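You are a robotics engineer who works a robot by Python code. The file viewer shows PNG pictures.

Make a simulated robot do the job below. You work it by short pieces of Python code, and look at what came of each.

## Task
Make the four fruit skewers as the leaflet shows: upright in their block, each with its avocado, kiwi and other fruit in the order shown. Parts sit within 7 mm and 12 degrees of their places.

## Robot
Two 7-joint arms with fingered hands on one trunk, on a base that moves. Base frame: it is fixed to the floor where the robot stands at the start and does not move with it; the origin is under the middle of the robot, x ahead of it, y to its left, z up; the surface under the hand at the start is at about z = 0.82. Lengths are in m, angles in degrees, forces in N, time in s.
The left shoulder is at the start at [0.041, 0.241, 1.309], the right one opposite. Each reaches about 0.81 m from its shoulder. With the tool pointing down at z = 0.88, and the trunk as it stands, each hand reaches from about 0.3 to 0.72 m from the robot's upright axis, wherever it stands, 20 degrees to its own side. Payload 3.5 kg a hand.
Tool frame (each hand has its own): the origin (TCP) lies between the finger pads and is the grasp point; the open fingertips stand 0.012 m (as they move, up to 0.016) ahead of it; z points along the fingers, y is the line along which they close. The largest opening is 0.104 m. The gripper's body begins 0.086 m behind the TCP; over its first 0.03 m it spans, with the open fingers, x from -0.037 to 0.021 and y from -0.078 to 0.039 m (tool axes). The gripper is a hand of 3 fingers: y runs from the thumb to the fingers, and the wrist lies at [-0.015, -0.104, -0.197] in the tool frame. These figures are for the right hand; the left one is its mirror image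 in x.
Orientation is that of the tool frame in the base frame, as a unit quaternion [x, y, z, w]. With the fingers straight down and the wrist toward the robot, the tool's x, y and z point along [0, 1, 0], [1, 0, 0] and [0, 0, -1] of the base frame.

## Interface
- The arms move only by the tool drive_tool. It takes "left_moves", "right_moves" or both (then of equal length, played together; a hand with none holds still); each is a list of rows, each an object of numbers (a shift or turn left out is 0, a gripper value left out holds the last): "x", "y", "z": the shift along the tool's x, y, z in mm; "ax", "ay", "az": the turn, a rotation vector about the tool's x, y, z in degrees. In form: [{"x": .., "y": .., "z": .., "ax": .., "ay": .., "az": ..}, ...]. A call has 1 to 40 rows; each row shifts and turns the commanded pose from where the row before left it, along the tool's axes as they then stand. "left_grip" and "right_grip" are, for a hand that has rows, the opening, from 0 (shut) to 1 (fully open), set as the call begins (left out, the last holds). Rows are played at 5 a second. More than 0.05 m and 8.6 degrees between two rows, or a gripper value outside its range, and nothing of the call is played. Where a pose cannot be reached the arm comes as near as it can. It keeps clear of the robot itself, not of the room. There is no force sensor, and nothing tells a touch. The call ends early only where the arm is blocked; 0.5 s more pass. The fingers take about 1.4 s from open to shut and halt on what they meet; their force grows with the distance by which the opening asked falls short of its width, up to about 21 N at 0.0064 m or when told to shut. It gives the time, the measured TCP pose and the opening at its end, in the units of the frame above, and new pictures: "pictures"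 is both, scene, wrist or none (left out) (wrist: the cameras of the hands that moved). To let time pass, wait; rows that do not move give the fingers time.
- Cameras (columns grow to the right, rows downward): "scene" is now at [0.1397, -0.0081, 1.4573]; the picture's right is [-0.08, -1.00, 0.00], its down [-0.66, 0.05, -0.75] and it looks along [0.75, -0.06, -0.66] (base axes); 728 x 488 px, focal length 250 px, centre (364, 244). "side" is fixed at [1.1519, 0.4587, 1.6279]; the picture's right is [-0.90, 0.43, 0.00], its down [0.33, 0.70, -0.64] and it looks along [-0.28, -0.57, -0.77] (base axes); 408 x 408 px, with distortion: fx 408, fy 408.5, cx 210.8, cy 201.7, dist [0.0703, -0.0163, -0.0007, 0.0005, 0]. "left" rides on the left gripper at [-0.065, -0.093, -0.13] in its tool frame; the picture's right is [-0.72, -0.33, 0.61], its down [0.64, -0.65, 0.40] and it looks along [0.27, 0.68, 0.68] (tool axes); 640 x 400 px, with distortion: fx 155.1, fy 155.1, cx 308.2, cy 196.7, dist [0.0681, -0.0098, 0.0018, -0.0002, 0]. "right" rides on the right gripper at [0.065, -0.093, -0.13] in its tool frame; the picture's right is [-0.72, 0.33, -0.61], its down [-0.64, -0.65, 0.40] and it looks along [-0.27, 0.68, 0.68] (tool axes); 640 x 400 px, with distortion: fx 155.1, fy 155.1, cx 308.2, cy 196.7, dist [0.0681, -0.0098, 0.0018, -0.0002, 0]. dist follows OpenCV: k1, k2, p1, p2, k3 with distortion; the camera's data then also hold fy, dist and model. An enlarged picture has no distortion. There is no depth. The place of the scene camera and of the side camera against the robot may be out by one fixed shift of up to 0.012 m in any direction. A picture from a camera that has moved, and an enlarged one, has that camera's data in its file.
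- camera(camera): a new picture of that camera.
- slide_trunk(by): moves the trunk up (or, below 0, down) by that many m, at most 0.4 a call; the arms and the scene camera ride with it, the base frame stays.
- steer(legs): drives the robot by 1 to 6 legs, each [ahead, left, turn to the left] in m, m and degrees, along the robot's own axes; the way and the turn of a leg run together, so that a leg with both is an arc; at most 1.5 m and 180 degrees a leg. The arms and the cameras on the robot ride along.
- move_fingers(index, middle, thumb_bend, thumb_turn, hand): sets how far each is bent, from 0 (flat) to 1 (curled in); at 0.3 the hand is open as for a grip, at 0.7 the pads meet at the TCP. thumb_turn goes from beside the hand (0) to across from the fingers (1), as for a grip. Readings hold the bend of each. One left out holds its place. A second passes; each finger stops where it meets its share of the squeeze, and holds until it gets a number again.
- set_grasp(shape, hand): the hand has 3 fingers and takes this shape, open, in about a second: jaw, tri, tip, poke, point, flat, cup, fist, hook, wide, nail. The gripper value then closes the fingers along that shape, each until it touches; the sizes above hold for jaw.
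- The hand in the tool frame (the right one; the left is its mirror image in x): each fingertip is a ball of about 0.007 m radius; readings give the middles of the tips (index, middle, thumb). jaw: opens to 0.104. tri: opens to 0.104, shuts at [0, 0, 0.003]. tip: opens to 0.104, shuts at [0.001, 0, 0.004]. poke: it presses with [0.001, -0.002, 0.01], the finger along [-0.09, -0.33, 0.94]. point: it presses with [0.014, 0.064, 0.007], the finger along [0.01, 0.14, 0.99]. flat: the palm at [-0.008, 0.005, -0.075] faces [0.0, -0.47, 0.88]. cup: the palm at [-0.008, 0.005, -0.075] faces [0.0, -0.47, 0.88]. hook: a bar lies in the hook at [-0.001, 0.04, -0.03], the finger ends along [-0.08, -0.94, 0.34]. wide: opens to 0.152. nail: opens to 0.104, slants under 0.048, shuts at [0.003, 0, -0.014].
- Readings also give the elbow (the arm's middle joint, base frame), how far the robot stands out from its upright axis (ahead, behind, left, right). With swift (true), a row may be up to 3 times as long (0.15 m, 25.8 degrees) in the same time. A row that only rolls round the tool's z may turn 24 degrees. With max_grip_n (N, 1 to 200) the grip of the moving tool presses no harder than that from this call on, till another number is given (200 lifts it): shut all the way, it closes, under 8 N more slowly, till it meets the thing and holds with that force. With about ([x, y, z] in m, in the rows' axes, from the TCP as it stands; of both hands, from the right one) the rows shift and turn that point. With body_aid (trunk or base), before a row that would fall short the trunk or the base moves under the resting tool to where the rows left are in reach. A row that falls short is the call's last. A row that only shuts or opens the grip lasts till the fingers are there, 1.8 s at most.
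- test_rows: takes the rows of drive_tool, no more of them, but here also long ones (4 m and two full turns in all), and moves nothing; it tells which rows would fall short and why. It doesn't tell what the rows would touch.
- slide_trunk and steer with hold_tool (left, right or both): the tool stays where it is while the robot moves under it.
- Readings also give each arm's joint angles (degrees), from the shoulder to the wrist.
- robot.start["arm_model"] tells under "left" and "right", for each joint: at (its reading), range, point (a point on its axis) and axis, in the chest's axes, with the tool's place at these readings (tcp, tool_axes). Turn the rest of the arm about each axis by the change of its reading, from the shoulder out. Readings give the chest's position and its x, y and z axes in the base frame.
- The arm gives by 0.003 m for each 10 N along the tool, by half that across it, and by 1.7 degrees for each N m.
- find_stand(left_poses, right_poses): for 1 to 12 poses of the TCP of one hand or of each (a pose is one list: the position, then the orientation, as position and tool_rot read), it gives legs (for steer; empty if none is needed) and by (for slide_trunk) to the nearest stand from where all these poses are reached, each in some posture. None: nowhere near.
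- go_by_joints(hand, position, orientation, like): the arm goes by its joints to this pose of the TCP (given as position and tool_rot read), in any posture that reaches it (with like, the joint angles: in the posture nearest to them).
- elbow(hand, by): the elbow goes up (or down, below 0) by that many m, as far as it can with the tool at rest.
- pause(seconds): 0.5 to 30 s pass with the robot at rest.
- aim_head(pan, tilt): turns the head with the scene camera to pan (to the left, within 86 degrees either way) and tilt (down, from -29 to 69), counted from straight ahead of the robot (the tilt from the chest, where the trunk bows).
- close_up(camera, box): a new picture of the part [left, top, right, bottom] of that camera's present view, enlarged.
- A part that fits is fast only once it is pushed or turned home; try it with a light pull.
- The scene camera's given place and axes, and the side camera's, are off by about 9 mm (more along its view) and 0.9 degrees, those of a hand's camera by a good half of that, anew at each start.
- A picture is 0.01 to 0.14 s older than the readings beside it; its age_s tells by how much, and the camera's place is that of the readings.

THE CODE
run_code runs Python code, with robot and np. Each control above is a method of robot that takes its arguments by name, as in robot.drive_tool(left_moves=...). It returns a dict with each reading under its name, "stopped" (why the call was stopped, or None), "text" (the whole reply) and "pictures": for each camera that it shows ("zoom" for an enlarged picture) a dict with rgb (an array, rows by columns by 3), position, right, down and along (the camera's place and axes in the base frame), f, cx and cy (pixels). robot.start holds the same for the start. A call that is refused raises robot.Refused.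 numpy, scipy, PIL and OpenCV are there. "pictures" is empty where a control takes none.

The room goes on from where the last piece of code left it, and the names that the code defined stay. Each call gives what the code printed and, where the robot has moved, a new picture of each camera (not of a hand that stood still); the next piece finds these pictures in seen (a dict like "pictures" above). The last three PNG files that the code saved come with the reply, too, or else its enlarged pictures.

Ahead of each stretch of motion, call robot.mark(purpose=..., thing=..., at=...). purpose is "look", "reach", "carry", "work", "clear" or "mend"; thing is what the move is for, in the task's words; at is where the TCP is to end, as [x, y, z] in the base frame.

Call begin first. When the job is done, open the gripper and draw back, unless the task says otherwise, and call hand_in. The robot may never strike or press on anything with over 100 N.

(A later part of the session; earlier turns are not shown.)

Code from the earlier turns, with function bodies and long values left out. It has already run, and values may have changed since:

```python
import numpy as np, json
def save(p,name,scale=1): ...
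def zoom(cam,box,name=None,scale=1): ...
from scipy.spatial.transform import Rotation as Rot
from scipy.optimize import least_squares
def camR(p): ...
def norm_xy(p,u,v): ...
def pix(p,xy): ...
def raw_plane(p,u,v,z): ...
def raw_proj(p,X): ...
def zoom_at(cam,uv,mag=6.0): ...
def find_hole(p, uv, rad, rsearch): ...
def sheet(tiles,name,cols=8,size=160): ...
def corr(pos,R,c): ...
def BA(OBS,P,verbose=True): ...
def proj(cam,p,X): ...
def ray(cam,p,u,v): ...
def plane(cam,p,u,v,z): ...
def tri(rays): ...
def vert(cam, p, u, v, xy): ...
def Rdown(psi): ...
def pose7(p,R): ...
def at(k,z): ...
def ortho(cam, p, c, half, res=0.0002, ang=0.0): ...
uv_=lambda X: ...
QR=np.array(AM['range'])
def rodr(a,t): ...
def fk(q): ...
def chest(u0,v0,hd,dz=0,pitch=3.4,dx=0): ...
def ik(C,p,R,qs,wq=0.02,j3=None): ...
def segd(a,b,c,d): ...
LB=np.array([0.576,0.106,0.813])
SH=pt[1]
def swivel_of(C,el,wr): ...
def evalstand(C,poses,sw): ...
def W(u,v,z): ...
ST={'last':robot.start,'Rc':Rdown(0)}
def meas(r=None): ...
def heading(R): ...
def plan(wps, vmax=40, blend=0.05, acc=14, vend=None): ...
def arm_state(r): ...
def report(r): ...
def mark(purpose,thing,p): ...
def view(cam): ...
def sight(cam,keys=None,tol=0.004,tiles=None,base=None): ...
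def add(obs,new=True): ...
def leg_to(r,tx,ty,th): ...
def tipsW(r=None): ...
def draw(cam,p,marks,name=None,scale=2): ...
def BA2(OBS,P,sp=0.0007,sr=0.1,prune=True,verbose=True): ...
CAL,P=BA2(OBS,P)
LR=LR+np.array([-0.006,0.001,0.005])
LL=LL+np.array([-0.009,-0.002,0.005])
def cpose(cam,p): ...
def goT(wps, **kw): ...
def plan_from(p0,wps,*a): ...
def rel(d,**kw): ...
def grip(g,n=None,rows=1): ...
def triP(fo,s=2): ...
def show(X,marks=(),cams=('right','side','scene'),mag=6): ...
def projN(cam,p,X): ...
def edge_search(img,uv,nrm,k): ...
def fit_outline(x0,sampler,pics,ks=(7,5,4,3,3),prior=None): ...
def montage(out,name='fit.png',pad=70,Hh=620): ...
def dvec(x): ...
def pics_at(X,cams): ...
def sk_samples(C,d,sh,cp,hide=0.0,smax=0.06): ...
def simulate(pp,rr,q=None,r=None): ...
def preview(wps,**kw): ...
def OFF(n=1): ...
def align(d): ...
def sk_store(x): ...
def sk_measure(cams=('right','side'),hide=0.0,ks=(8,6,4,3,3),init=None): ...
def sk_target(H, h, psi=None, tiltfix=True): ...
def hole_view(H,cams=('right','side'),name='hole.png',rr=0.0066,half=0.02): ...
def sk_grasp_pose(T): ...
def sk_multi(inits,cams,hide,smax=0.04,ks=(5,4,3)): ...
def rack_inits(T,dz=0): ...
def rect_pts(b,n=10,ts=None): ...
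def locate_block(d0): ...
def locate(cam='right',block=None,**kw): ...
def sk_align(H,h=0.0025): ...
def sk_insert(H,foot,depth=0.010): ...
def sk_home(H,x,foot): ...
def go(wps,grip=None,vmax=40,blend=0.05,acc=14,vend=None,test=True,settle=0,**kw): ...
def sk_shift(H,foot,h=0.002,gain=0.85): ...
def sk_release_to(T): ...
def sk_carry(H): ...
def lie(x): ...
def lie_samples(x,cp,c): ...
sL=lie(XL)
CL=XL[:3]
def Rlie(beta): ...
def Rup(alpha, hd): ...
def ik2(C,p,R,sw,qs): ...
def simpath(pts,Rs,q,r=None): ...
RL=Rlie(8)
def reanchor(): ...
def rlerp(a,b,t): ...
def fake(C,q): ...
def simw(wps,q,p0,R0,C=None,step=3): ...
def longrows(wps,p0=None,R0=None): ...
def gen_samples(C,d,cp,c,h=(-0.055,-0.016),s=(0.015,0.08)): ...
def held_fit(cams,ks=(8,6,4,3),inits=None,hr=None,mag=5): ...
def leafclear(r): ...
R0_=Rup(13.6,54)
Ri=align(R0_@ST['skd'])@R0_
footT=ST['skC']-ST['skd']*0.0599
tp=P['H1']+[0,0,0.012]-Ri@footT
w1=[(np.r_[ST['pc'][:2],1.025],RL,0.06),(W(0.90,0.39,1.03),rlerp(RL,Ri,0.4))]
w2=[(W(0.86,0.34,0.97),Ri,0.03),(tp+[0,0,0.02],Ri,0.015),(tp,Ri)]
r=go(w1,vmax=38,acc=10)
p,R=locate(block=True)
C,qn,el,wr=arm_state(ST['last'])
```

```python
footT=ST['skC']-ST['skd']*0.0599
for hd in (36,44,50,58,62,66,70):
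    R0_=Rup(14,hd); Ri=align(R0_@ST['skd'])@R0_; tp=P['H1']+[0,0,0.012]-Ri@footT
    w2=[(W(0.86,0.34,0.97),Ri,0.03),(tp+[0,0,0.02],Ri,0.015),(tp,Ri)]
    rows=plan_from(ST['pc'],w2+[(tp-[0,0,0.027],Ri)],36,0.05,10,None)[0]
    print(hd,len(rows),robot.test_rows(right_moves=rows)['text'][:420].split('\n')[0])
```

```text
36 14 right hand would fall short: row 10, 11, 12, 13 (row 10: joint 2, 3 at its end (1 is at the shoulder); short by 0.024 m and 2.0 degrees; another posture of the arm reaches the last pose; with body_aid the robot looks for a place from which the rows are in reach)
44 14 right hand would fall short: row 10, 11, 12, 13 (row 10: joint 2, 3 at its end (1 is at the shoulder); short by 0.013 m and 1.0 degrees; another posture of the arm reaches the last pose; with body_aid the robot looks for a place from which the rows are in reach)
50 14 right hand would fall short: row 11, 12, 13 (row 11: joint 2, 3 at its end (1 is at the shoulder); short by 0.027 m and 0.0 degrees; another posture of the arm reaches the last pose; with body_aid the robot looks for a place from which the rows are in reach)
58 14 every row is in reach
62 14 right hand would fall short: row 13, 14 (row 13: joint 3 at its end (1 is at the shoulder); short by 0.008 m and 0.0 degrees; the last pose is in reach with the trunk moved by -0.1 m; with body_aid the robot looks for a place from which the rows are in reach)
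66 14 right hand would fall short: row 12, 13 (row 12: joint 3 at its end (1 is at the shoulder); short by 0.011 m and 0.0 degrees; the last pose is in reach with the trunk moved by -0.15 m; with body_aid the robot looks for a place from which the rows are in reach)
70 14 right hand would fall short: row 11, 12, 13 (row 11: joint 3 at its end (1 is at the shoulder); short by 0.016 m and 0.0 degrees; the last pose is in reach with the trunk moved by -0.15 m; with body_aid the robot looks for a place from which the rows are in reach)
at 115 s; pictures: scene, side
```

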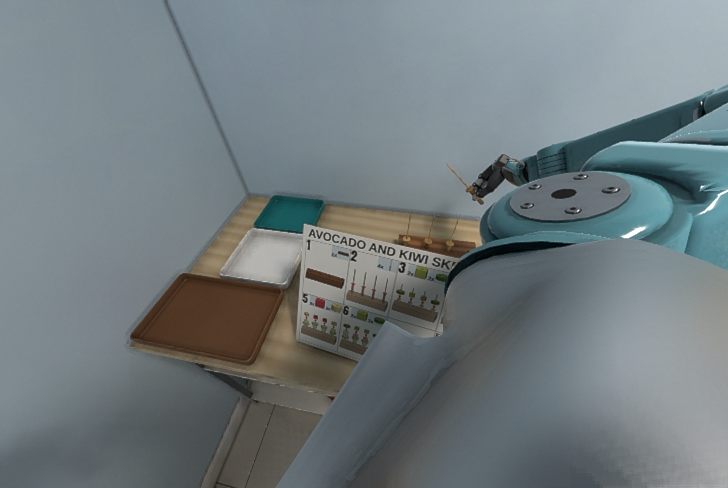

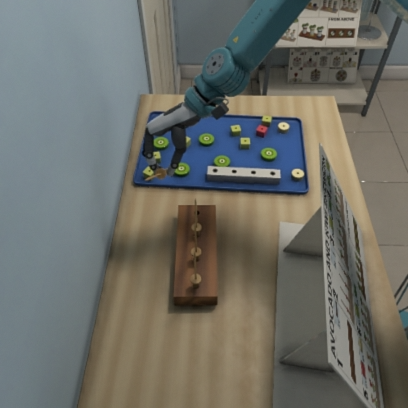

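```python
for v0 in (0.21,):
    Ct=chest(0.183,v0,39.8,-0.0)
    for sw in (30,45,60,75):
        q,e,el2,_=ik2(Ct,ST['pc'],ST['Rc'],sw,np.array([20,60,-20,100,50,-60,80.]))
        for hd in (54,66):
            R0_=Rup(14,hd); Ri=align(R0_@ST['skd'])@R0_; tp=P['H1']+[0,0,0.012]-Ri@footT
            w2=[(W(0.86,0.34,0.97),Ri,0.03),(tp+[0,0,0.02],Ri,0.015),(tp-[0,0,0.027],Ri)]
            o=simw(w2,q,ST['pc'],ST['Rc'],C=Ct,step=0); Q=np.array([x_[0] for x_ in o])
            print(sw,hd,'start',q.round(0),'elbow z %.2f'%el2[2],'end',Q[-1].round(0),'sw',round(o[-1][1]),'margin',np.minimum(Q-QR[:,0],QR[:,1]-Q).min().round(0),'max step',np.abs(np.diff(Q,axis=0)).max().round(0))
```

```text
30 54 start [  4.  36.  33. 104.  16. -79.  59.] elbow z 1.07 end [ -5.   5.  52.  74. 112. -30. -30.] sw 18 margin 28.0 max step 33.0
30 66 start [  4.  36.  33. 104.  16. -79.  59.] elbow z 1.07 end [ -1.  12.  57.  64. 106. -48. -29.] sw 16 margin 34.0 max step 17.0
45 54 start [ -3.  45.  28. 104.  22. -75.  71.] elbow z 1.11 end [-23.  33.  10.  74.  51.  24.  70.] sw 74 margin 35.0 max step 15.0
45 66 start [ -3.  45.  28. 104.  22. -75.  71.] elbow z 1.11 end [ -5.  15.  49.  64. 116. -43. -32.] sw 26 margin 38.0 max step 29.0
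60 54 start [-11.  56.  24. 104.  27. -69.  82.] elbow z 1.15 end [-21.  28.  17.  74.  34.  20.  81.] sw 65 margin 37.0 max step 12.0
60 66 start [-11.  56.  24. 104.  27. -69.  82.] elbow z 1.15 end [-20.  50. -11.  64.  52.  38.  86.] sw 103 margin 23.0 max step 22.0
75 54 start [-20.  66.  23. 104.  31. -63.  94.] elbow z 1.20 end [-20.  24.  22.  74.  19.  18.  92.] sw 59 margin 35.0 max step 11.0
75 66 start [-20.  66.  23. 104.  31. -63.  94.] elbow z 1.20 end [-20.  45.  -2.  64.  39.  34.  92.] sw 93 margin 26.0 max step 14.0
at 115 s; pictures: none, as the robot has not moved
```

```python
b=W(0.188,0.19,0); leg=leg_to(ST['last'],b[0],b[1],39.8); print(leg)
mark('mend','fallen skewer',ST['pc'])
r=robot.steer(legs=[leg],hold_tool='right'); report(r); print(r['robot x, y, heading'],uv_(np.r_[r['robot x, y, heading'][:2],0]),leafclear(r))
C,q,el,wr=arm_state(r); p,R=meas()
qq,e,el2,_=ik2(C,p,R,68,np.array([-20,66,23,104,31,-63,94.])); print(qq.round(0),(el2-el)[2])
r=robot.elbow(hand='right',by=float((el2-el)[2])); report(r); print(leafclear(r))
reanchor()
held_fit(('right','side'),hr={'right':(-0.022,-0.008),'side':(-0.057,-0.035)})
```

```text
[-0.291, -0.118, 0.0]
t 121.4 stopped None p [ 0.9799 -0.0905  1.0288] hd -33.2 rot err [ 0.22 -0.    0.26] w 0.0067
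   q [ 57.9  90.5 -76.6 101.6  35.6 -50.8 120. ] sw 105 leaf 0.225 tips [[0.0082, 0.0098, 0.0042], [-0.0083, 0.0086, 0.0056], [0.0001, -0.0138, 0.0027]] chest z 1.3111
[0.2544, 0.0775, 39.7] [0.1849 0.1911 0.    ] ([np.float64(0.225), np.float64(0.337)], array([0.712, 0.055, 1.301]), array([0.783, 0.305, 1.196]))
[ -7.  63.  14. 102.  29. -67.  91.] -0.1263473611384225
t 122.5 stopped None p [ 0.9798 -0.0903  1.0287] hd -33.2 rot err [ 0.22 -0.    0.26] w 0.0067
   q [ 57.9  90.5 -76.6 101.6  35.6 -50.7 120. ] sw 105 leaf 0.225 tips [[0.0082, 0.0098, 0.0042], [-0.0083, 0.0086, 0.0056], [0.0001, -0.0138, 0.0027]] chest z 1.3111
([np.float64(0.225), np.float64(0.337)], array([0.712, 0.055, 1.301]), array([0.783, 0.305, 1.196]))
locate+block holes 6 edges 69 / 70 [-0.51 -0.85  0.39] [-0.13  0.02  0.09] true [ 0.9796 -0.0918  1.0294] true-cmd [-0.2 -1.5  0.7]
collar [ 0.9903 -0.0731  1.0418] dir [0.4393 0.5967 0.6715] [('right', 57, 84), ('side', 64, 84)]
   in tool: collar [24.8 -0.9 -1.8] dir [ 0.9576  0.0666 -0.2804] axis at x=0 [ 0.  -2.6  5.5] alpha 16.3
at 123 s; pictures: scene, right, left, side, fit.png
```

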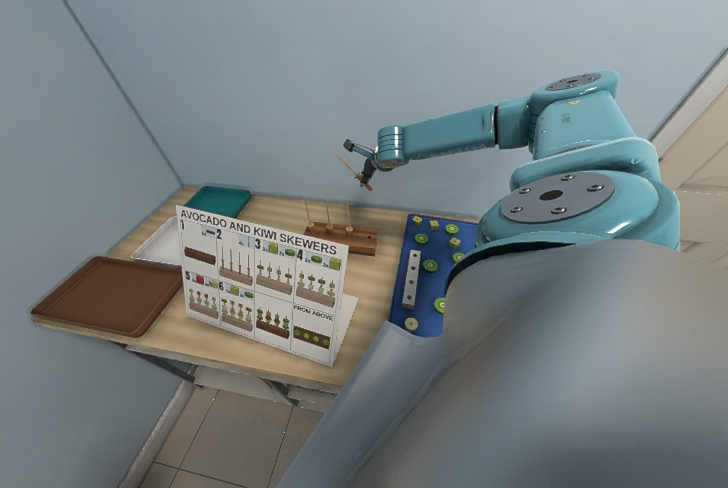

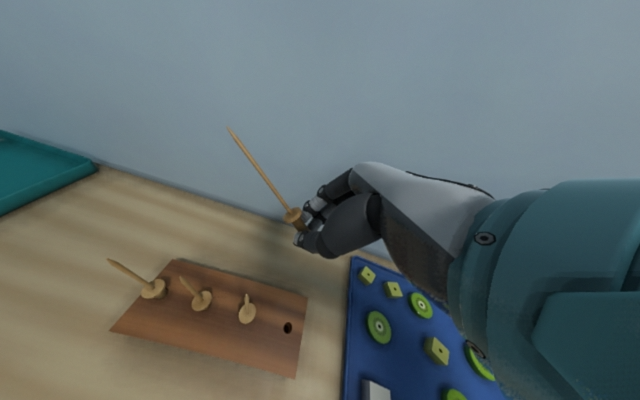

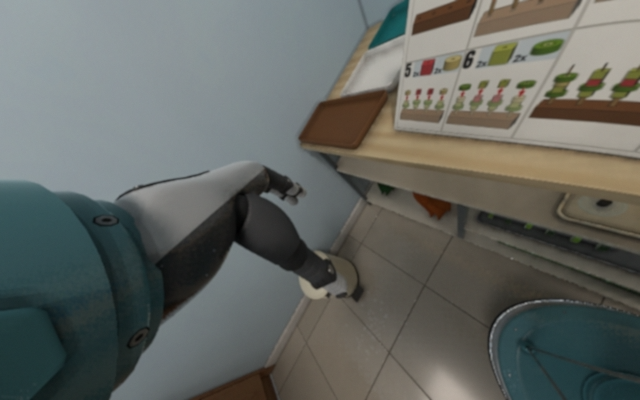

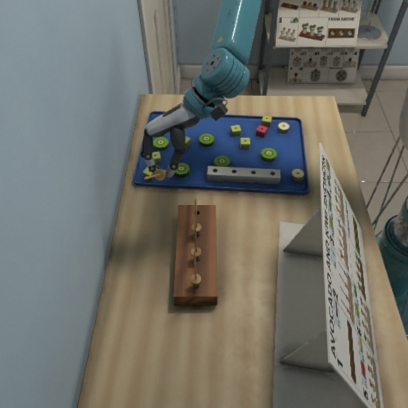

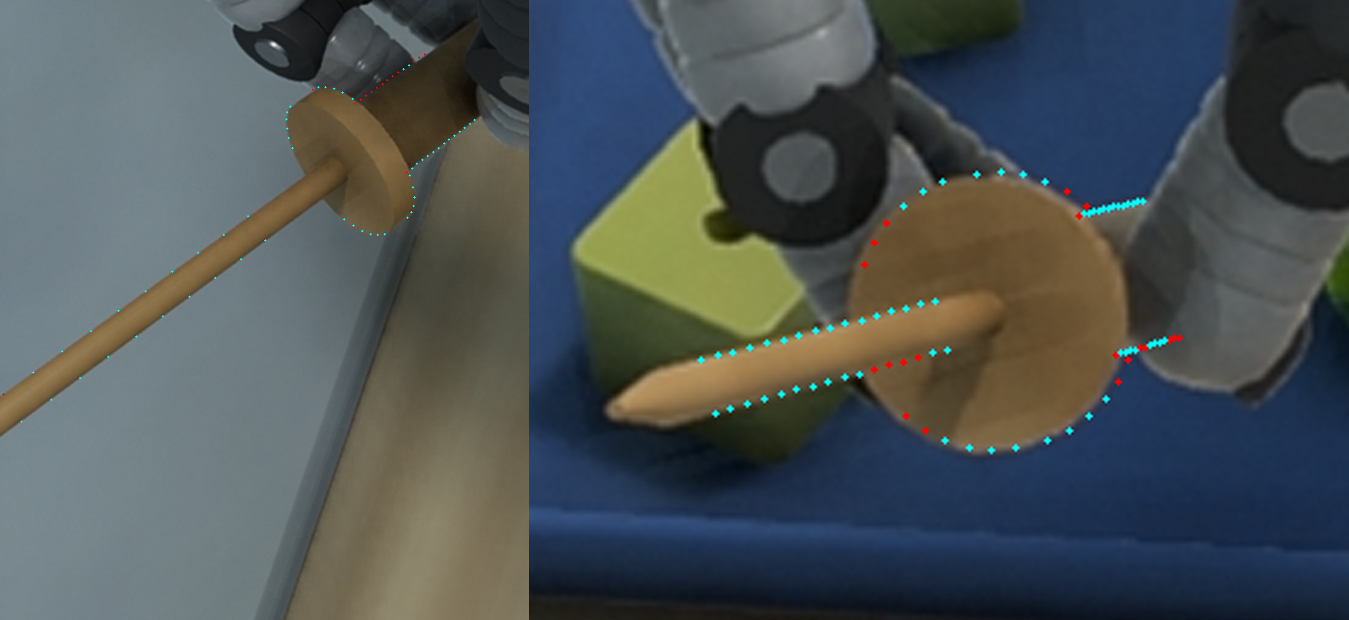

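```python
print(r['text'][-260:]); print([l for l in r['text'].split('\n') if 'elbow' in l])
footT=ST['skC']-ST['skd']*0.0599
for hd in (40,48,56,64,72):
    R0_=Rup(16,hd); Ri=align(R0_@ST['skd'])@R0_; tp=P['H1']+[0,0,0.012]-Ri@footT
    w2=[(W(0.86,0.34,0.97),Ri,0.03),(tp+[0,0,0.02],Ri,0.015),(tp,Ri)]
    rows=plan_from(ST['pc'],w2+[(tp-[0,0,0.027],Ri)],36,0.05,10,None)[0]
    print(hd,len(rows),robot.test_rows(right_moves=rows)['text'][:420].split('\n')[0])
```

```text
: [-0.405, 0.349]
robot x, y, heading: [0.2544, 0.0775, 39.7]
stands out: [0.487, 0.24, 0.362, 0.648]
chest position: [0.2701, 0.0927, 1.3111]
chest axes: [[0.7695, 0.636, -0.059], [-0.6371, 0.7708, 0.0], [0.0455, 0.0376, 0.9983]]
head pan, tilt: [-55.0, 47.1]
['left_elbow: [0.1946, 0.4179, 1.0406]', 'right_elbow: [0.648, -0.2959, 1.3012]']
40 13 right hand would fall short: row 5, 6, 7, 8, 9, 10, 11, 12 (row 5: joint 7 at its end (1 is at the shoulder); short by 0.006 m and 3.0 degrees; another posture of the arm reaches the last pose; with body_aid the robot looks for a place from which the rows are in reach)
48 13 right hand would fall short: row 5, 6, 7, 8, 9, 10, 11, 12 (row 5: joint 7 at its end (1 is at the shoulder); short by 0.005 m and 3.0 degrees; another posture of the arm reaches the last pose; with body_aid the robot looks for a place from which the rows are in reach)
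56 13 right hand would fall short: row 5, 6, 7, 8, 9, 10, 11, 12 (row 5: joint 7 at its end (1 is at the shoulder); short by 0.005 m and 3.0 degrees; another posture of the arm reaches the last pose; with body_aid the robot looks for a place from which the rows are in reach)
64 13 right hand would fall short: row 5, 6, 7, 8, 9, 10, 11, 12 (row 5: joint 7 at its end (1 is at the shoulder); short by 0.005 m and 3.0 degrees; another posture of the arm reaches the last pose; with body_aid the robot looks for a place from which the rows are in reach)
72 14 right hand would fall short: row 6, 7, 8, 9, 10, 11, 12, 13 (row 6: joint 3, 7 at its end (1 is at the shoulder); short by 0.003 m and 2.0 degrees; another posture of the arm reaches the last pose; with body_aid the robot looks for a place from which the rows are in reach)
at 123 s; pictures: scene, side
```

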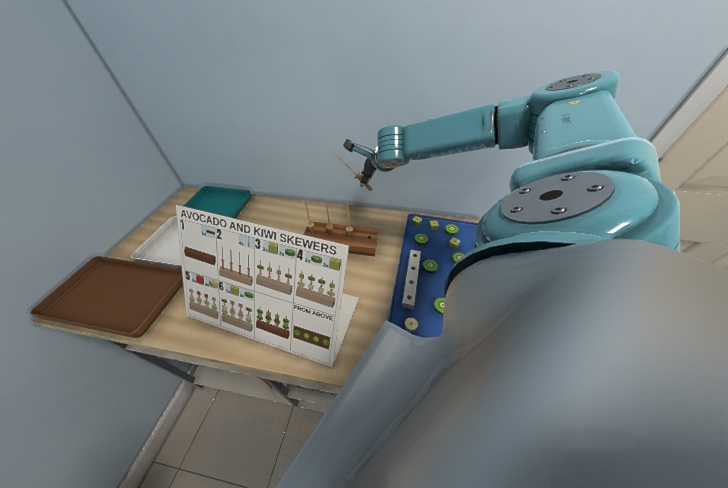

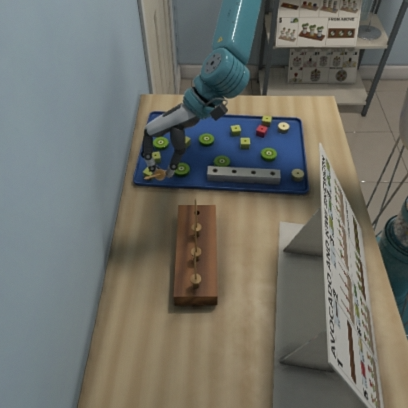

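```python
w=[(W(0.885,0.32,0.95),ST['Rc'])]
o=simw(w,None,ST['pc'],ST['Rc'],step=10)
mark('mend','fallen skewer',w[0][0])
r=go(w,vmax=30,acc=10)
C,q,el,wr=arm_state(r); p,R=meas()
for sw in (75,65):
    qq,e,el2,_=ik2(C,p,R,sw,np.array([-20,66,23,104,31,-63,94.])); print(qq.round(0),(el2-el)[2])
r=robot.elbow(hand='right',by=float((el2-el)[2])); report(r); print(leafclear(r))
for hd in (48,56,64):
    R0_=Rup(16,hd); Ri=align(R0_@ST['skd'])@R0_; tp=P['H1']+[0,0,0.012]-Ri@footT
    w2=[(tp+[0.01,-0.02,0.025],Ri,0.015),(tp,Ri)]
    rows=plan_from(ST['pc'],w2+[(tp-[0,0,0.027],Ri)],36,0.05,10,None)[0]
    print(hd,len(rows),robot.test_rows(right_moves=rows)['text'][:420].split('\n')[0]); o=simw(w2,None,ST['pc'],ST['Rc'],step=20)
```

```text
0 [0.9  0.39 1.02] [ 57.  91. -77. 102.  35. -50. 121.] 106 0.224
6 [0.88 0.32 0.95] [ 49.  95. -89. 104.  14. -40. 145.] 124 0.217
t 124.3 stopped None p [ 0.9278 -0.1484  0.9508] hd -33.3 rot err [-0.14  0.14 -0.05] w 0.0067
   q [ 48.1  94.9 -87.8 103.8  14.1 -39.9 145.2] sw 124 leaf 0.216 tips [[0.0082, 0.0098, 0.0042], [-0.0083, 0.0086, 0.0056], [0.0001, -0.0138, 0.0027]] chest z 1.3111
[-30.  55.  25. 104.  22. -54.  93.] -0.1505966857482699
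[-25.  48.  27. 104.  21. -57.  84.] -0.18089930330950255
t 126.3 stopped None p [ 0.9276 -0.1481  0.9508] hd -33.1 rot err [0.1  0.11 0.14] w 0.0067
   q [ 106.    98.3 -139.1  104.    17.4  -42.1  133.8] sw 114 leaf 0.217 tips [[0.0097, 0.0101, 0.004], [-0.0091, 0.0082, 0.0044], [0.0001, -0.0138, 0.0027]] chest z 1.3085
([np.float64(0.217), np.float64(0.343)], array([0.696, 0.014, 1.281]), array([0.767, 0.229, 1.117]))
48 12 right hand would fall short: row 5, 6, 7, 8, 9, 10, 11 (row 5: joint 3, 7 at its end (1 is at the shoulder); short by 0.006 m and 7.0 degrees; another posture of the arm reaches the last pose; with body_aid the robot looks for a place from which the rows are in reach)
0 [0.88 0.32 0.95] [ 106.   99. -140.  104.   15.  -41.  137.] 115 0.217
10 [0.84 0.36 0.91] [ 154.  133. -184.   88.  -74.  -37.  209.] 89 0.225
56 12 right hand would fall short: row 5, 6, 7, 8, 9, 10, 11 (row 5: joint 3, 7 at its end (1 is at the shoulder); short by 0.006 m and 7.0 degrees; another posture of the arm reaches the last pose; with body_aid the robot looks for a place from which the rows are in reach)
0 [0.88 0.32 0.95] [ 106.   99. -140.  104.   15.  -41.  137.] 115 0.218
10 [0.84 0.36 0.91] [ 167.  168. -140.   84.  -72.   18.  164.] 31 0.241
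64 12 right hand would fall short: row 5, 6, 7, 8, 9, 10, 11 (row 5: joint 3, 7 at its end (1 is at the shoulder); short by 0.006 m and 7.0 degrees; another posture of the arm reaches the last pose; with body_aid the robot looks for a place from which the rows are in reach)
0 [0.88 0.32 0.95] [ 106.   99. -140.  104.   15.  -41.  136.] 115 0.218
11 [0.84 0.36 0.91] [ 163.  158. -148.   78.  -47.   21.  150.] 47 0.269
at 126 s; pictures: scene, right, side
```

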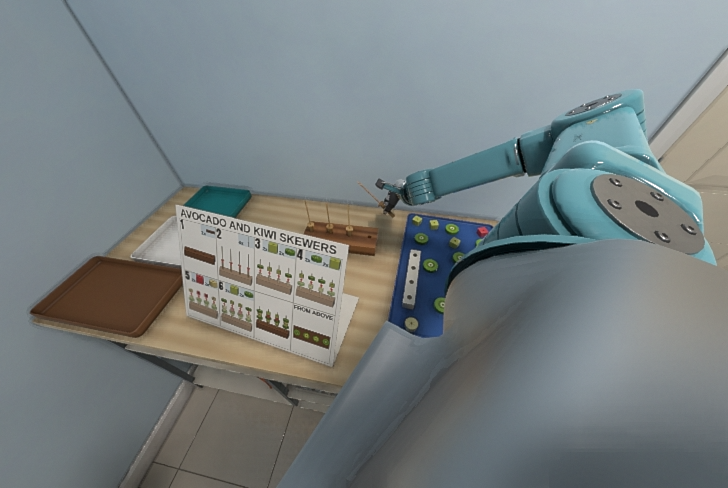

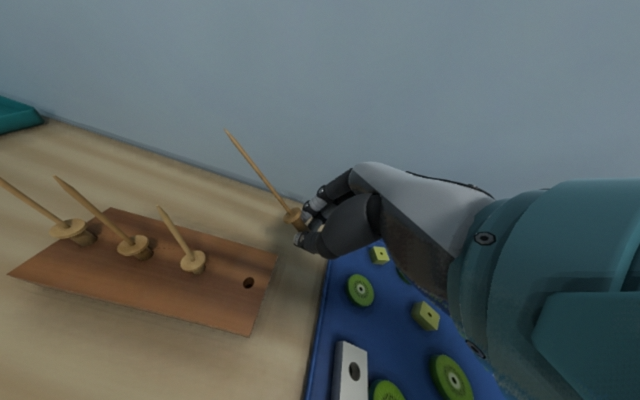

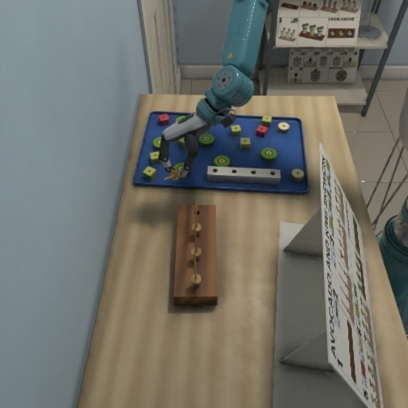

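```python
C,qn,el,wr=arm_state(ST['last'])
HP=np.array([[0,0,0.012],[0.065,-0.093,-0.13],[-0.037,-0.078,-0.1],[-0.03,0.04,-0.06],[-0.015,-0.104,-0.197],ST['skC']+ST['skd']*0.098,footT])
def jointpath(qa,qb,verbose=True):
    out=[]
    for t in np.linspace(0,1,21):
        a_,b_,pts=fk(qa+(qb-qa)*t); p=C[0]+C[1]@a_; R=C[1]@b_; X=p+HP@R.T
        dsk=min(segd(X[i],X[j],at(h,0.86),at(h,0.99)) for i,j in ((5,6),(0,4),(1,4)) for h in ('H2','H3','H4'))
        el_,wr_=C[0]+C[1]@pts[3],C[0]+C[1]@pts[5]
        out.append((uv_(p),X[:,2].min(),max(uv_(x_)[0] for x_ in X),dsk,segd(el_,wr_,LR,LL)))
        if verbose and round(t*20)%2==0: print(round(t,1),out[-1][0].round(2),'minz %.2f maxu %.2f dsk %.2f leaf %.2f'%out[-1][1:])
    return out
R0_=Rup(16,58); Ri=align(R0_@ST['skd'])@R0_
for tgt in (W(0.85,0.28,0.99),):
    for sw in (60,80):
        qq,e,el2,_=ik2(C,tgt,Ri,sw,np.array([-20,40,5,85,35,25,90.])); print(sw,qq.round(0),round(e,2)); jointpath(qn,qq)
```

```text
60 [-36.  25.  41.  98. -54.  12. 172.] 0.01
0.0 [0.88 0.32 0.95] minz 0.92 maxu 0.92 dsk 0.07 leaf 0.22
0.1 [0.88 0.41 1.  ] minz 0.97 maxu 0.92 dsk 0.04 leaf 0.20
0.2 [0.83 0.5  1.03] minz 1.00 maxu 0.88 dsk 0.01 leaf 0.17
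0.3 [0.76 0.57 1.05] minz 1.02 maxu 0.82 dsk 0.07 leaf 0.14
0.4 [0.69 0.62 1.07] minz 1.04 maxu 0.76 dsk 0.15 leaf 0.11
0.5 [0.65 0.64 1.09] minz 1.05 maxu 0.73 dsk 0.20 leaf 0.09
0.6 [0.65 0.63 1.1 ] minz 1.06 maxu 0.72 dsk 0.20 leaf 0.08
0.7 [0.69 0.6  1.09] minz 1.05 maxu 0.75 dsk 0.17 leaf 0.09
0.8 [0.74 0.53 1.06] minz 1.02 maxu 0.80 dsk 0.10 leaf 0.13
0.9 [0.8  0.43 1.02] minz 0.99 maxu 0.85 dsk 0.04 leaf 0.20
1.0 [0.85 0.28 0.99] minz 0.95 maxu 0.89 dsk 0.14 leaf 0.30
80 [-44.  35.  34.  98.  30.   8.  97.] 0.0
0.0 [0.88 0.32 0.95] minz 0.92 maxu 0.92 dsk 0.07 leaf 0.22
0.1 [0.87 0.39 0.97] minz 0.95 maxu 0.91 dsk 0.03 leaf 0.20
0.2 [0.82 0.46 0.98] minz 0.95 maxu 0.88 dsk 0.01 leaf 0.17
0.3 [0.76 0.51 0.98] minz 0.95 maxu 0.82 dsk 0.06 leaf 0.14
0.4 [0.7  0.56 0.99] minz 0.95 maxu 0.77 dsk 0.12 leaf 0.11
0.5 [0.66 0.58 0.99] minz 0.96 maxu 0.73 dsk 0.17 leaf 0.09
0.6 [0.64 0.58 1.  ] minz 0.96 maxu 0.72 dsk 0.18 leaf 0.08
0.7 [0.67 0.56 1.  ] minz 0.96 maxu 0.74 dsk 0.16 leaf 0.10
0.8 [0.72 0.5  0.99] minz 0.96 maxu 0.78 dsk 0.11 leaf 0.14
0.9 [0.79 0.41 0.98] minz 0.95 maxu 0.84 dsk 0.05 leaf 0.21
1.0 [0.85 0.28 0.99] minz 0.95 maxu 0.89 dsk 0.14 leaf 0.30
at 126 s; pictures: none, as the robot has not moved
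```

```python
def elbow_sim(q,p,R,sw_to):
    C_,_,_,_=arm_state(ST['last']); a_,b_,pts=fk(q); sw=swivel_of(C_,C_[0]+C_[1]@pts[3],C_[0]+C_[1]@pts[5]); z0=(C_[0]+C_[1]@pts[3])[2]; Q=[]
    for s in np.linspace(sw,sw_to,30)[1:]:
        pc=C_[1].T@(p-C_[0]); Rc=C_[1].T@R
        def f(q):
            a_,b_,pts=fk(q); return np.r_[(a_-pc)*1000,Rot.from_matrix(b_@Rc.T).as_rotvec()*300,0.3*(swivel_of(C_,C_[0]+C_[1]@pts[3],C_[0]+C_[1]@pts[5])-s)]
        q=least_squares(f,q,max_nfev=20).x; Q.append(q)
    return q,(C_[0]+C_[1]@fk(q)[2][3])[2]-z0,np.array(Q)
for tg in (W(0.94,0.33,0.95),W(0.94,0.40,0.97),W(0.95,0.44,1.0)):
    o=simw([(tg,ST['Rc'])],None,ST['pc'],ST['Rc'],step=0); q=o[-1][0]; print(uv_(tg),q.round(0),round(o[-1][1]),robot.test_rows(right_moves=longrows([(tg,ST['Rc'])]))['text'][:30])
    if q[1]<87:
        for sw in (70,55):
            q2,dz,Q=elbow_sim(q,tg,ST['Rc'],sw); print('  elbow',sw,q2.round(0),round(dz,3))
            for hd in (54,62):
                R0_=Rup(16,hd); Ri=align(R0_@ST['skd'])@R0_; tp=P['H1']+[0,0,0.012]-Ri@footT
                w2=[(W(0.89,0.32,0.96),rlerp(ST['Rc'],Ri,0.6),0.03),(tp+[0,0,0.02],Ri,0.015),(tp-[0,0,0.027],Ri)]
                o=simw(w2,q2,tg,ST['Rc'],step=0); Q=np.array([x_[0] for x_ in o])
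                print('     ',hd,'end',Q[-1].round(0),'sw',round(o[-1][1]),'margin',np.minimum(Q-QR[:,0],QR[:,1]-Q).min().round(0),'max step',np.abs(np.diff(Q,axis=0)).max().round(0))
```

```text
[0.94 0.33 0.95] [ 105.   91. -140.   89.   24.  -32.  132.] 120 every row is in reach
right fi
[0.94 0.4  0.97] [ 106.   80. -139.   86.   33.  -36.  132.] 121 every row is in reach
right fi
  elbow 70 [  3.  61.   1.  86.  27. -55.  88.] -0.141
      54 end [-18.  22.  23.  78.  12.  12.  94.] sw 51 margin 36.0 max step 9.0
      62 end [-20.  35.  11.  72.  27.  21.  91.] sw 73 margin 32.0 max step 10.0
  elbow 55 [  4.  51.  11.  86.  23. -59.  77.] -0.178
      54 end [-19.  25.  20.  78.  30.  13.  79.] sw 56 margin 40.0 max step 10.0
      62 end [-21.  41.   4.  72.  46.  24.  79.] sw 82 margin 35.0 max step 12.0
[0.95 0.44 1.  ] [ 107.   74. -137.   81.   42.  -37.  125.] 120 every row is in reach
right fi
  elbow 70 [ 19.  63. -13.  81.  30. -57.  89.] -0.132
      54 end [-17.  20.  25.  78.  -1.  11. 105.] sw 48 margin 33.0 max step 16.0
      62 end [-19.  32.  15.  72.  14.  19. 101.] sw 67 margin 30.0 max step 16.0
  elbow 55 [ 17.  54.   1.  81.  24. -62.  78.] -0.169
      54 end [-18.  24.  21.  78.  24.  12.  84.] sw 54 margin 39.0 max step 11.0
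      62 end [-21.  39.   6.  72.  41.  23.  83.] sw 79 margin 34.0 max step 12.0
at 126 s; pictures: scene, side
```

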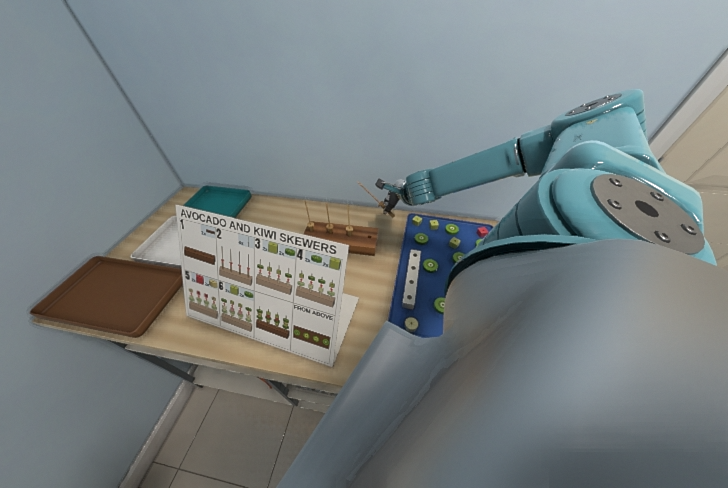

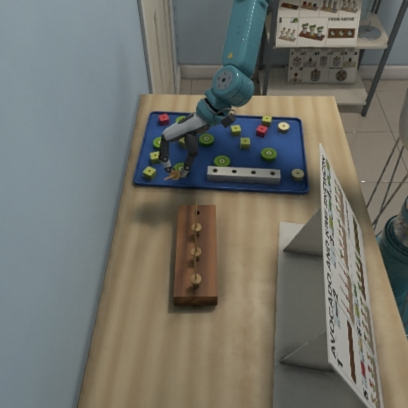

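```python
tg=W(0.94,0.40,0.98); mark('mend','fallen skewer',tg)
r=go([(tg,ST['Rc'])],vmax=34,acc=12)
if r['right_joint angles'][1]<86:
    r=robot.elbow(hand='right',by=-0.155); report(r); print(leafclear(r))
    locate(block=True); held_fit(('right','side'),hr={'right':(-0.022,-0.008),'side':(-0.057,-0.035)}); footT=ST['skC']-ST['skd']*0.0599
    for hd in (54,62):
        R0_=Rup(17,hd); Ri=align(R0_@ST['skd'])@R0_; tp=P['H1']+[0,0,0.008]-Ri@footT
        w2=[(W(0.89,0.32,0.96),rlerp(ST['Rc'],Ri,0.6),0.03),(tp+[0,0,0.02],Ri,0.015),(tp,Ri)]
        rows=plan_from(ST['pc'],w2+[(tp-[0,0,0.025],Ri)],36,0.05,10,None)[0]
        print(hd,len(rows),robot.test_rows(right_moves=rows)['text'][:420].split('\n')[0]); o=simw(w2,None,ST['pc'],ST['Rc'],step=20)
```

```text
t 127.9 stopped None p [ 1.0146 -0.1054  0.9801] hd -33.1 rot err [0.1  0.11 0.14] w 0.0073
   q [  97.9   82.1 -127.4   86.7   34.2  -38.1  126.6] sw 116 leaf 0.240 tips [[0.0097, 0.0101, 0.004], [-0.0091, 0.0082, 0.0044], [0.0001, -0.0138, 0.0027]] chest z 1.3102
t 130.9 stopped None p [ 1.0141 -0.1054  0.9801] hd -33.1 rot err [0.1  0.11 0.14] w 0.0073
   q [  2.1  58.9   5.1  86.9  26.7 -57.1  85.2] sw 66 leaf 0.227 tips [[0.0097, 0.0101, 0.004], [-0.0091, 0.0082, 0.0044], [0.0001, -0.0138, 0.0027]] chest z 1.3098
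([np.float64(0.227), np.float64(0.288)], array([0.673, 0.071, 1.154]), array([0.821, 0.308, 1.147]))
locate+block holes 6 edges 42 / 42 [-1.74 -1.42  0.04] [-0.02  0.02  0.07] true [ 1.0146 -0.1057  0.9812] true-cmd [-1.5  0.2  1.2]
collar [ 1.0261 -0.0867  0.9931] dir [0.4568 0.5999 0.6568] [('right', 58, 84), ('side', 65, 84)]
   in tool: collar [25.2 -0.4 -1. ] dir [ 0.962   0.0786 -0.2614] axis at x=0 [ 0.  -2.4  5.8] alpha 15.2
54 12 every row is in reach
0 [0.94 0.4  0.98] [ -1.  59.   7.  88.  26. -55.  86.] 66 0.228
10 [0.84 0.36 0.9 ] [-20.  23.  24.  83.  19.  10.  89.] 52 0.247
62 12 every row is in reach
0 [0.94 0.4  0.98] [ -1.  59.   7.  88.  27. -55.  86.] 66 0.229
10 [0.84 0.36 0.9 ] [-23.  37.  12.  77.  34.  20.  86.] 75 0.275
at 131 s; pictures: scene, right, side, fit.png
```

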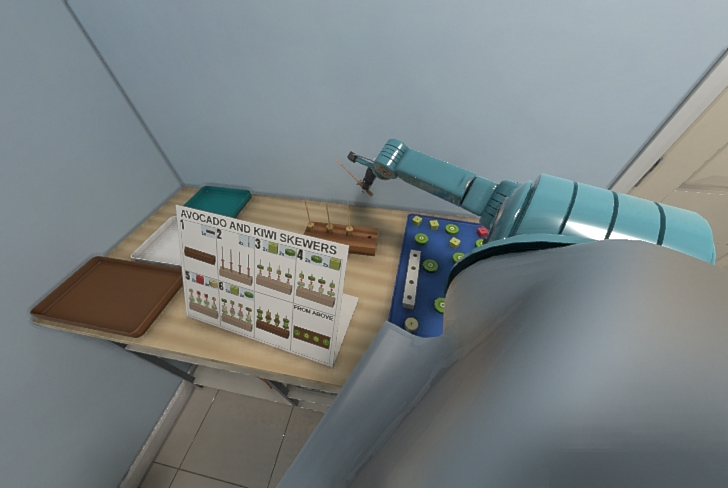

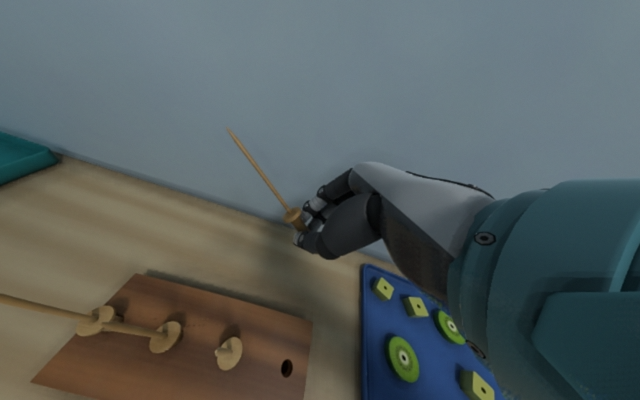

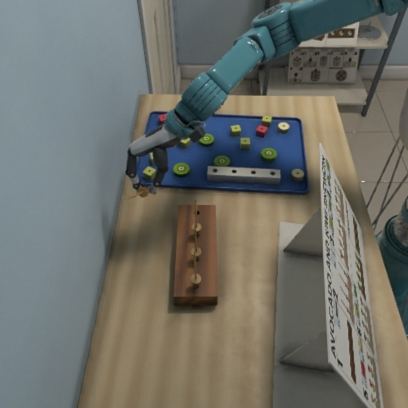

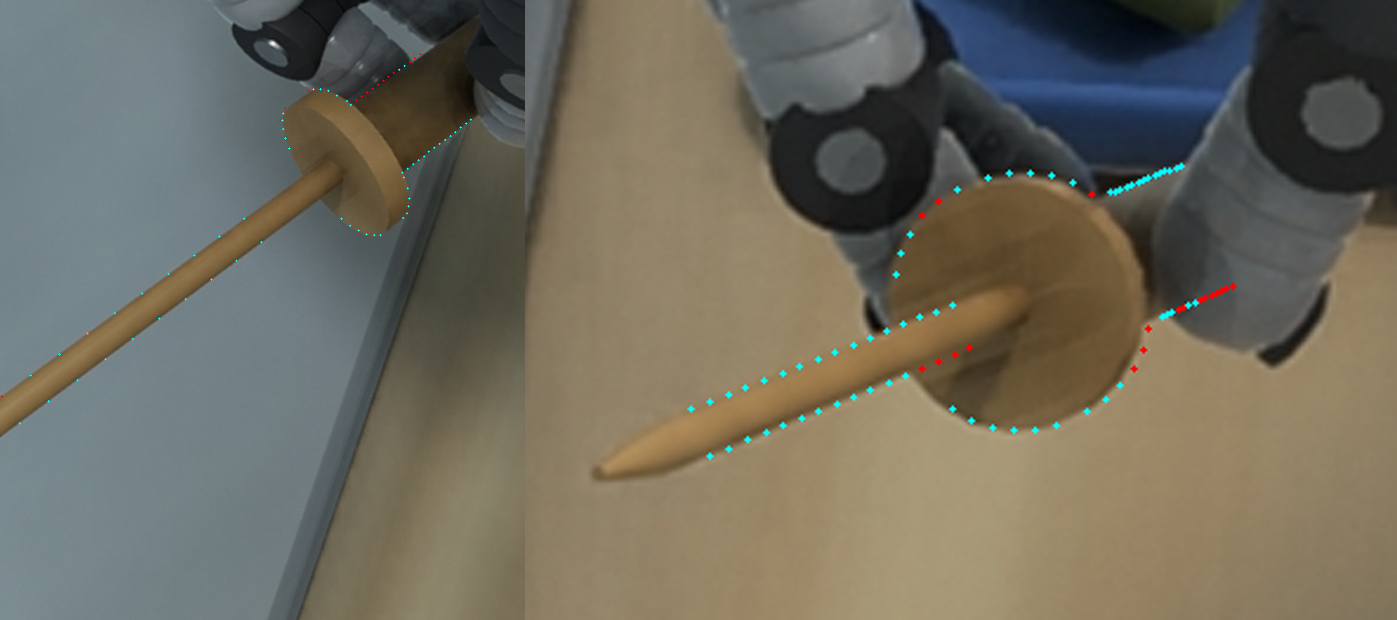

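```python
R0_=Rup(15,60); Ri=align(R0_@ST['skd'])@R0_; tp=P['H1']+[0,0,0.007]-Ri@footT
print('wrist at 12 mm depth',uv_(tp-[0,0,0.019]+Ri@np.array([-0.015,-0.104,-0.197])),'body',uv_(tp-[0,0,0.019]+Ri@np.array([-0.037,-0.03,-0.1])))
w2=[(W(0.885,0.32,0.96),rlerp(ST['Rc'],Ri,0.65),0.03),(tp+[0,0,0.02],Ri,0.015),(tp,Ri)]
mark('mend','fallen skewer',tp)
r=go(w2,vmax=30,acc=9,vend=5,settle=2); print(leafclear(r))
p,R=locate(block=True); locate('scene',verbose=False)
HR={'right':(-0.057,-0.042),'side':(-0.057,-0.02),'scene':(-0.057,-0.04)}
Cc,d=held_fit(('right','side','scene'),hr=HR); foot=Cc-d*0.0599; print('foot-hole',(foot-P['H1'])*1000,'tilt',np.degrees(d[:2]))
hole_view('H1',cams=('right','side','scene'),half=0.03)
```

```text
wrist at 12 mm depth [0.7294 0.1662 0.9122] body [0.8083 0.2527 0.8715]
t 133.7 stopped None p [ 0.9075 -0.0926  0.9023] hd -30.2 rot err [ 0.08 -0.   -0.2 ] w 0.0073
   q [-22.5  33.4  14.8  78.2  32.1  17.2  85.4] sw 69 leaf 0.269 tips [[0.0097, 0.0101, 0.004], [-0.0091, 0.0082, 0.0044], [0.0001, -0.0138, 0.0027]] chest z 1.3099
([np.float64(0.269), np.float64(0.321)], array([0.552, 0.001, 1.074]), array([0.728, 0.166, 0.931]))
locate+block holes 2 edges 51 / 56 [-0.91 -1.63 -1.53] [-0.01 -0.01  0.04] true [ 0.9074 -0.0947  0.903 ] true-cmd [-0.4 -1.2  0.7]
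collar [ 0.9085 -0.0883  0.9273] dir [ 0.0112 -0.006   0.9999] [('right', 40, 84), ('side', 76, 84), ('scene', 72, 84)]
   in tool: collar [25.2 -0.3 -0.6] dir [ 0.9615  0.0894 -0.26  ] axis at x=0 [ 0.  -2.6  6.2] alpha 15.1
foot-hole [-0.7611 -0.5128  7.6339] tilt [ 0.6425 -0.3423]
at 134 s; pictures: scene, right, side, fit.png, hole.png
```

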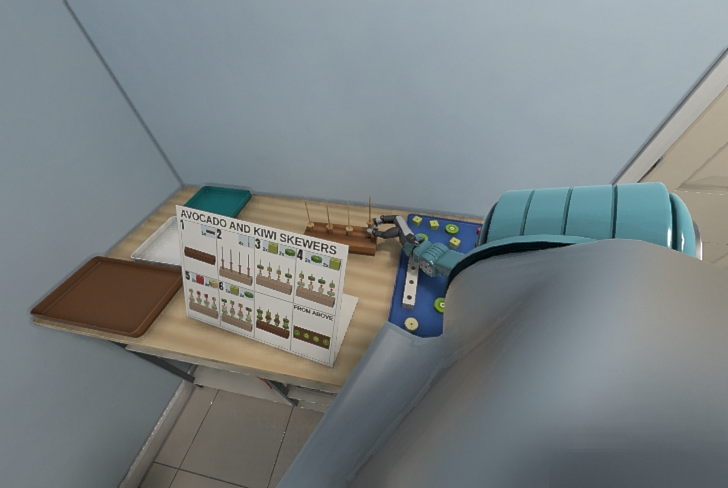

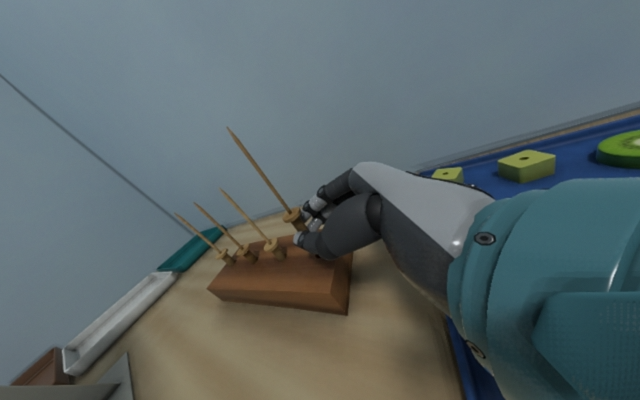

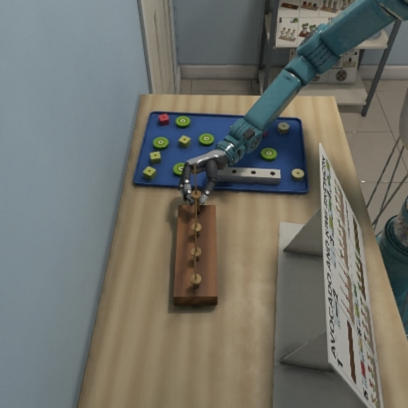

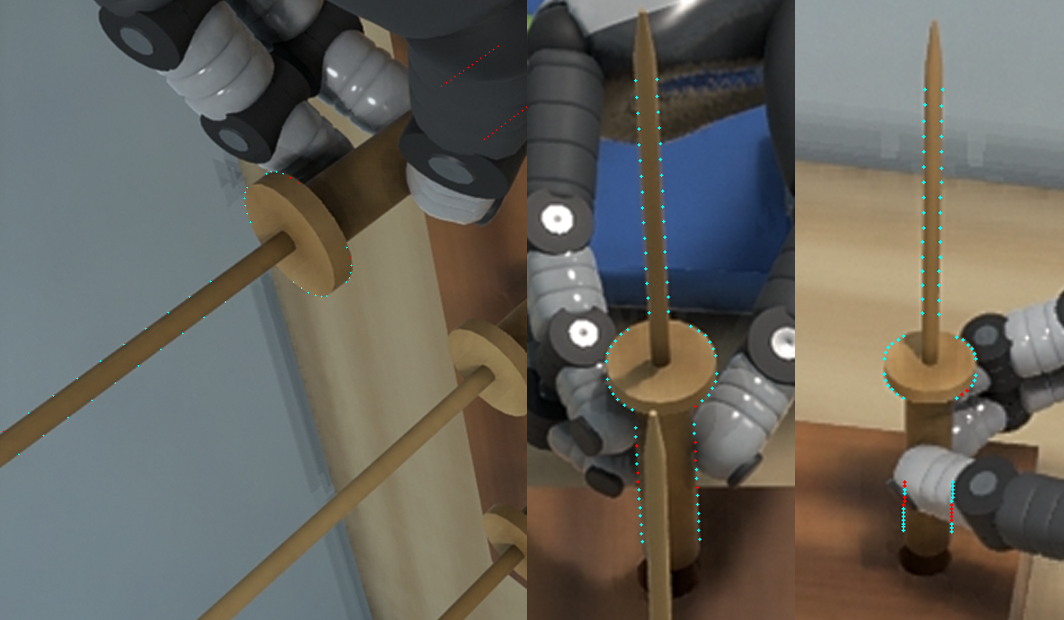

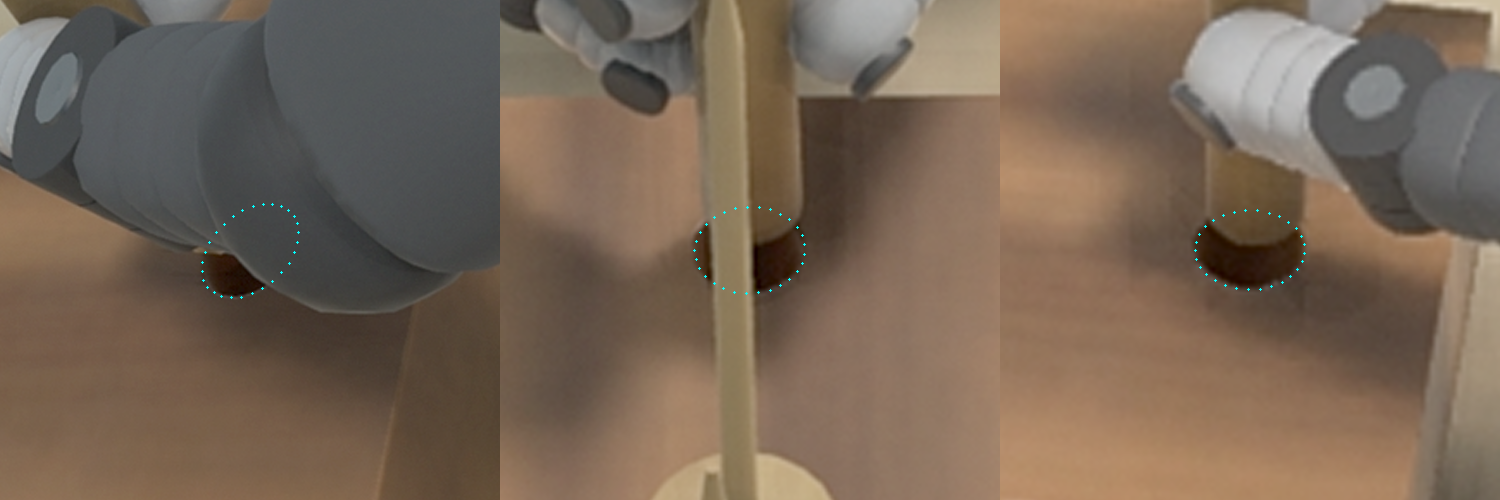

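```python
HR={'right':(-0.022,-0.008),'side':(-0.054,-0.035),'scene':(-0.02,-0.01)}
def side_step(h,gain=0.8,vmax=4):
    global foot,Cc,d
    e=P['H1']+[0,0,h]-foot; e[:2]*=gain; mark('mend','fallen skewer',ST['pc']+e)
    go([(ST['pc']+e,ST['Rc'])],vmax=vmax,acc=2,settle=1)
    locate(block=True); locate('scene',verbose=False)
    Cc,d=held_fit(('right','side','scene'),hr=HR,ks=(6,4,3)); foot=Cc-d*0.0599; print('foot-hole',(foot-P['H1'])*1000,'tilt',np.degrees(d[:2]))
side_step(0.0015)
if np.hypot(*(foot-P['H1'])[:2])<0.0009: side_step(-0.013,gain=0.5)
hole_view('H1',cams=('side','scene'),half=0.035)
```

```text
t 134.8 stopped None p [ 0.9083 -0.093   0.8954] hd -30.2 rot err [ 0.08 -0.   -0.2 ] w 0.0073
   q [-21.4  33.7  13.4  75.9  32.   18.7  85.8] sw 70 leaf 0.270 tips [[0.0097, 0.0101, 0.004], [-0.0091, 0.0082, 0.0044], [0.0001, -0.0138, 0.0027]] chest z 1.3099
locate+block holes 2 edges 47 / 53 [-1.14 -1.63  0.32] [-0.1   0.04  0.04] true [ 0.9087 -0.095   0.8958] true-cmd [ 0.3 -1.9 -0.3]
collar [ 0.9098 -0.0888  0.9203] dir [ 0.0112 -0.0047  0.9999] [('right', 65, 84), ('side', 82, 84), ('scene', 76, 84)]
   in tool: collar [25.3 -0.3 -0.7] dir [ 0.9617  0.0905 -0.2586] axis at x=0 [ 0.  -2.7  6.1] alpha 15.0
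foot-hole [ 0.4587 -1.0208  0.5994] tilt [ 0.642  -0.2669]
at 135 s; pictures: scene, right, side, fit.png, hole.png
```

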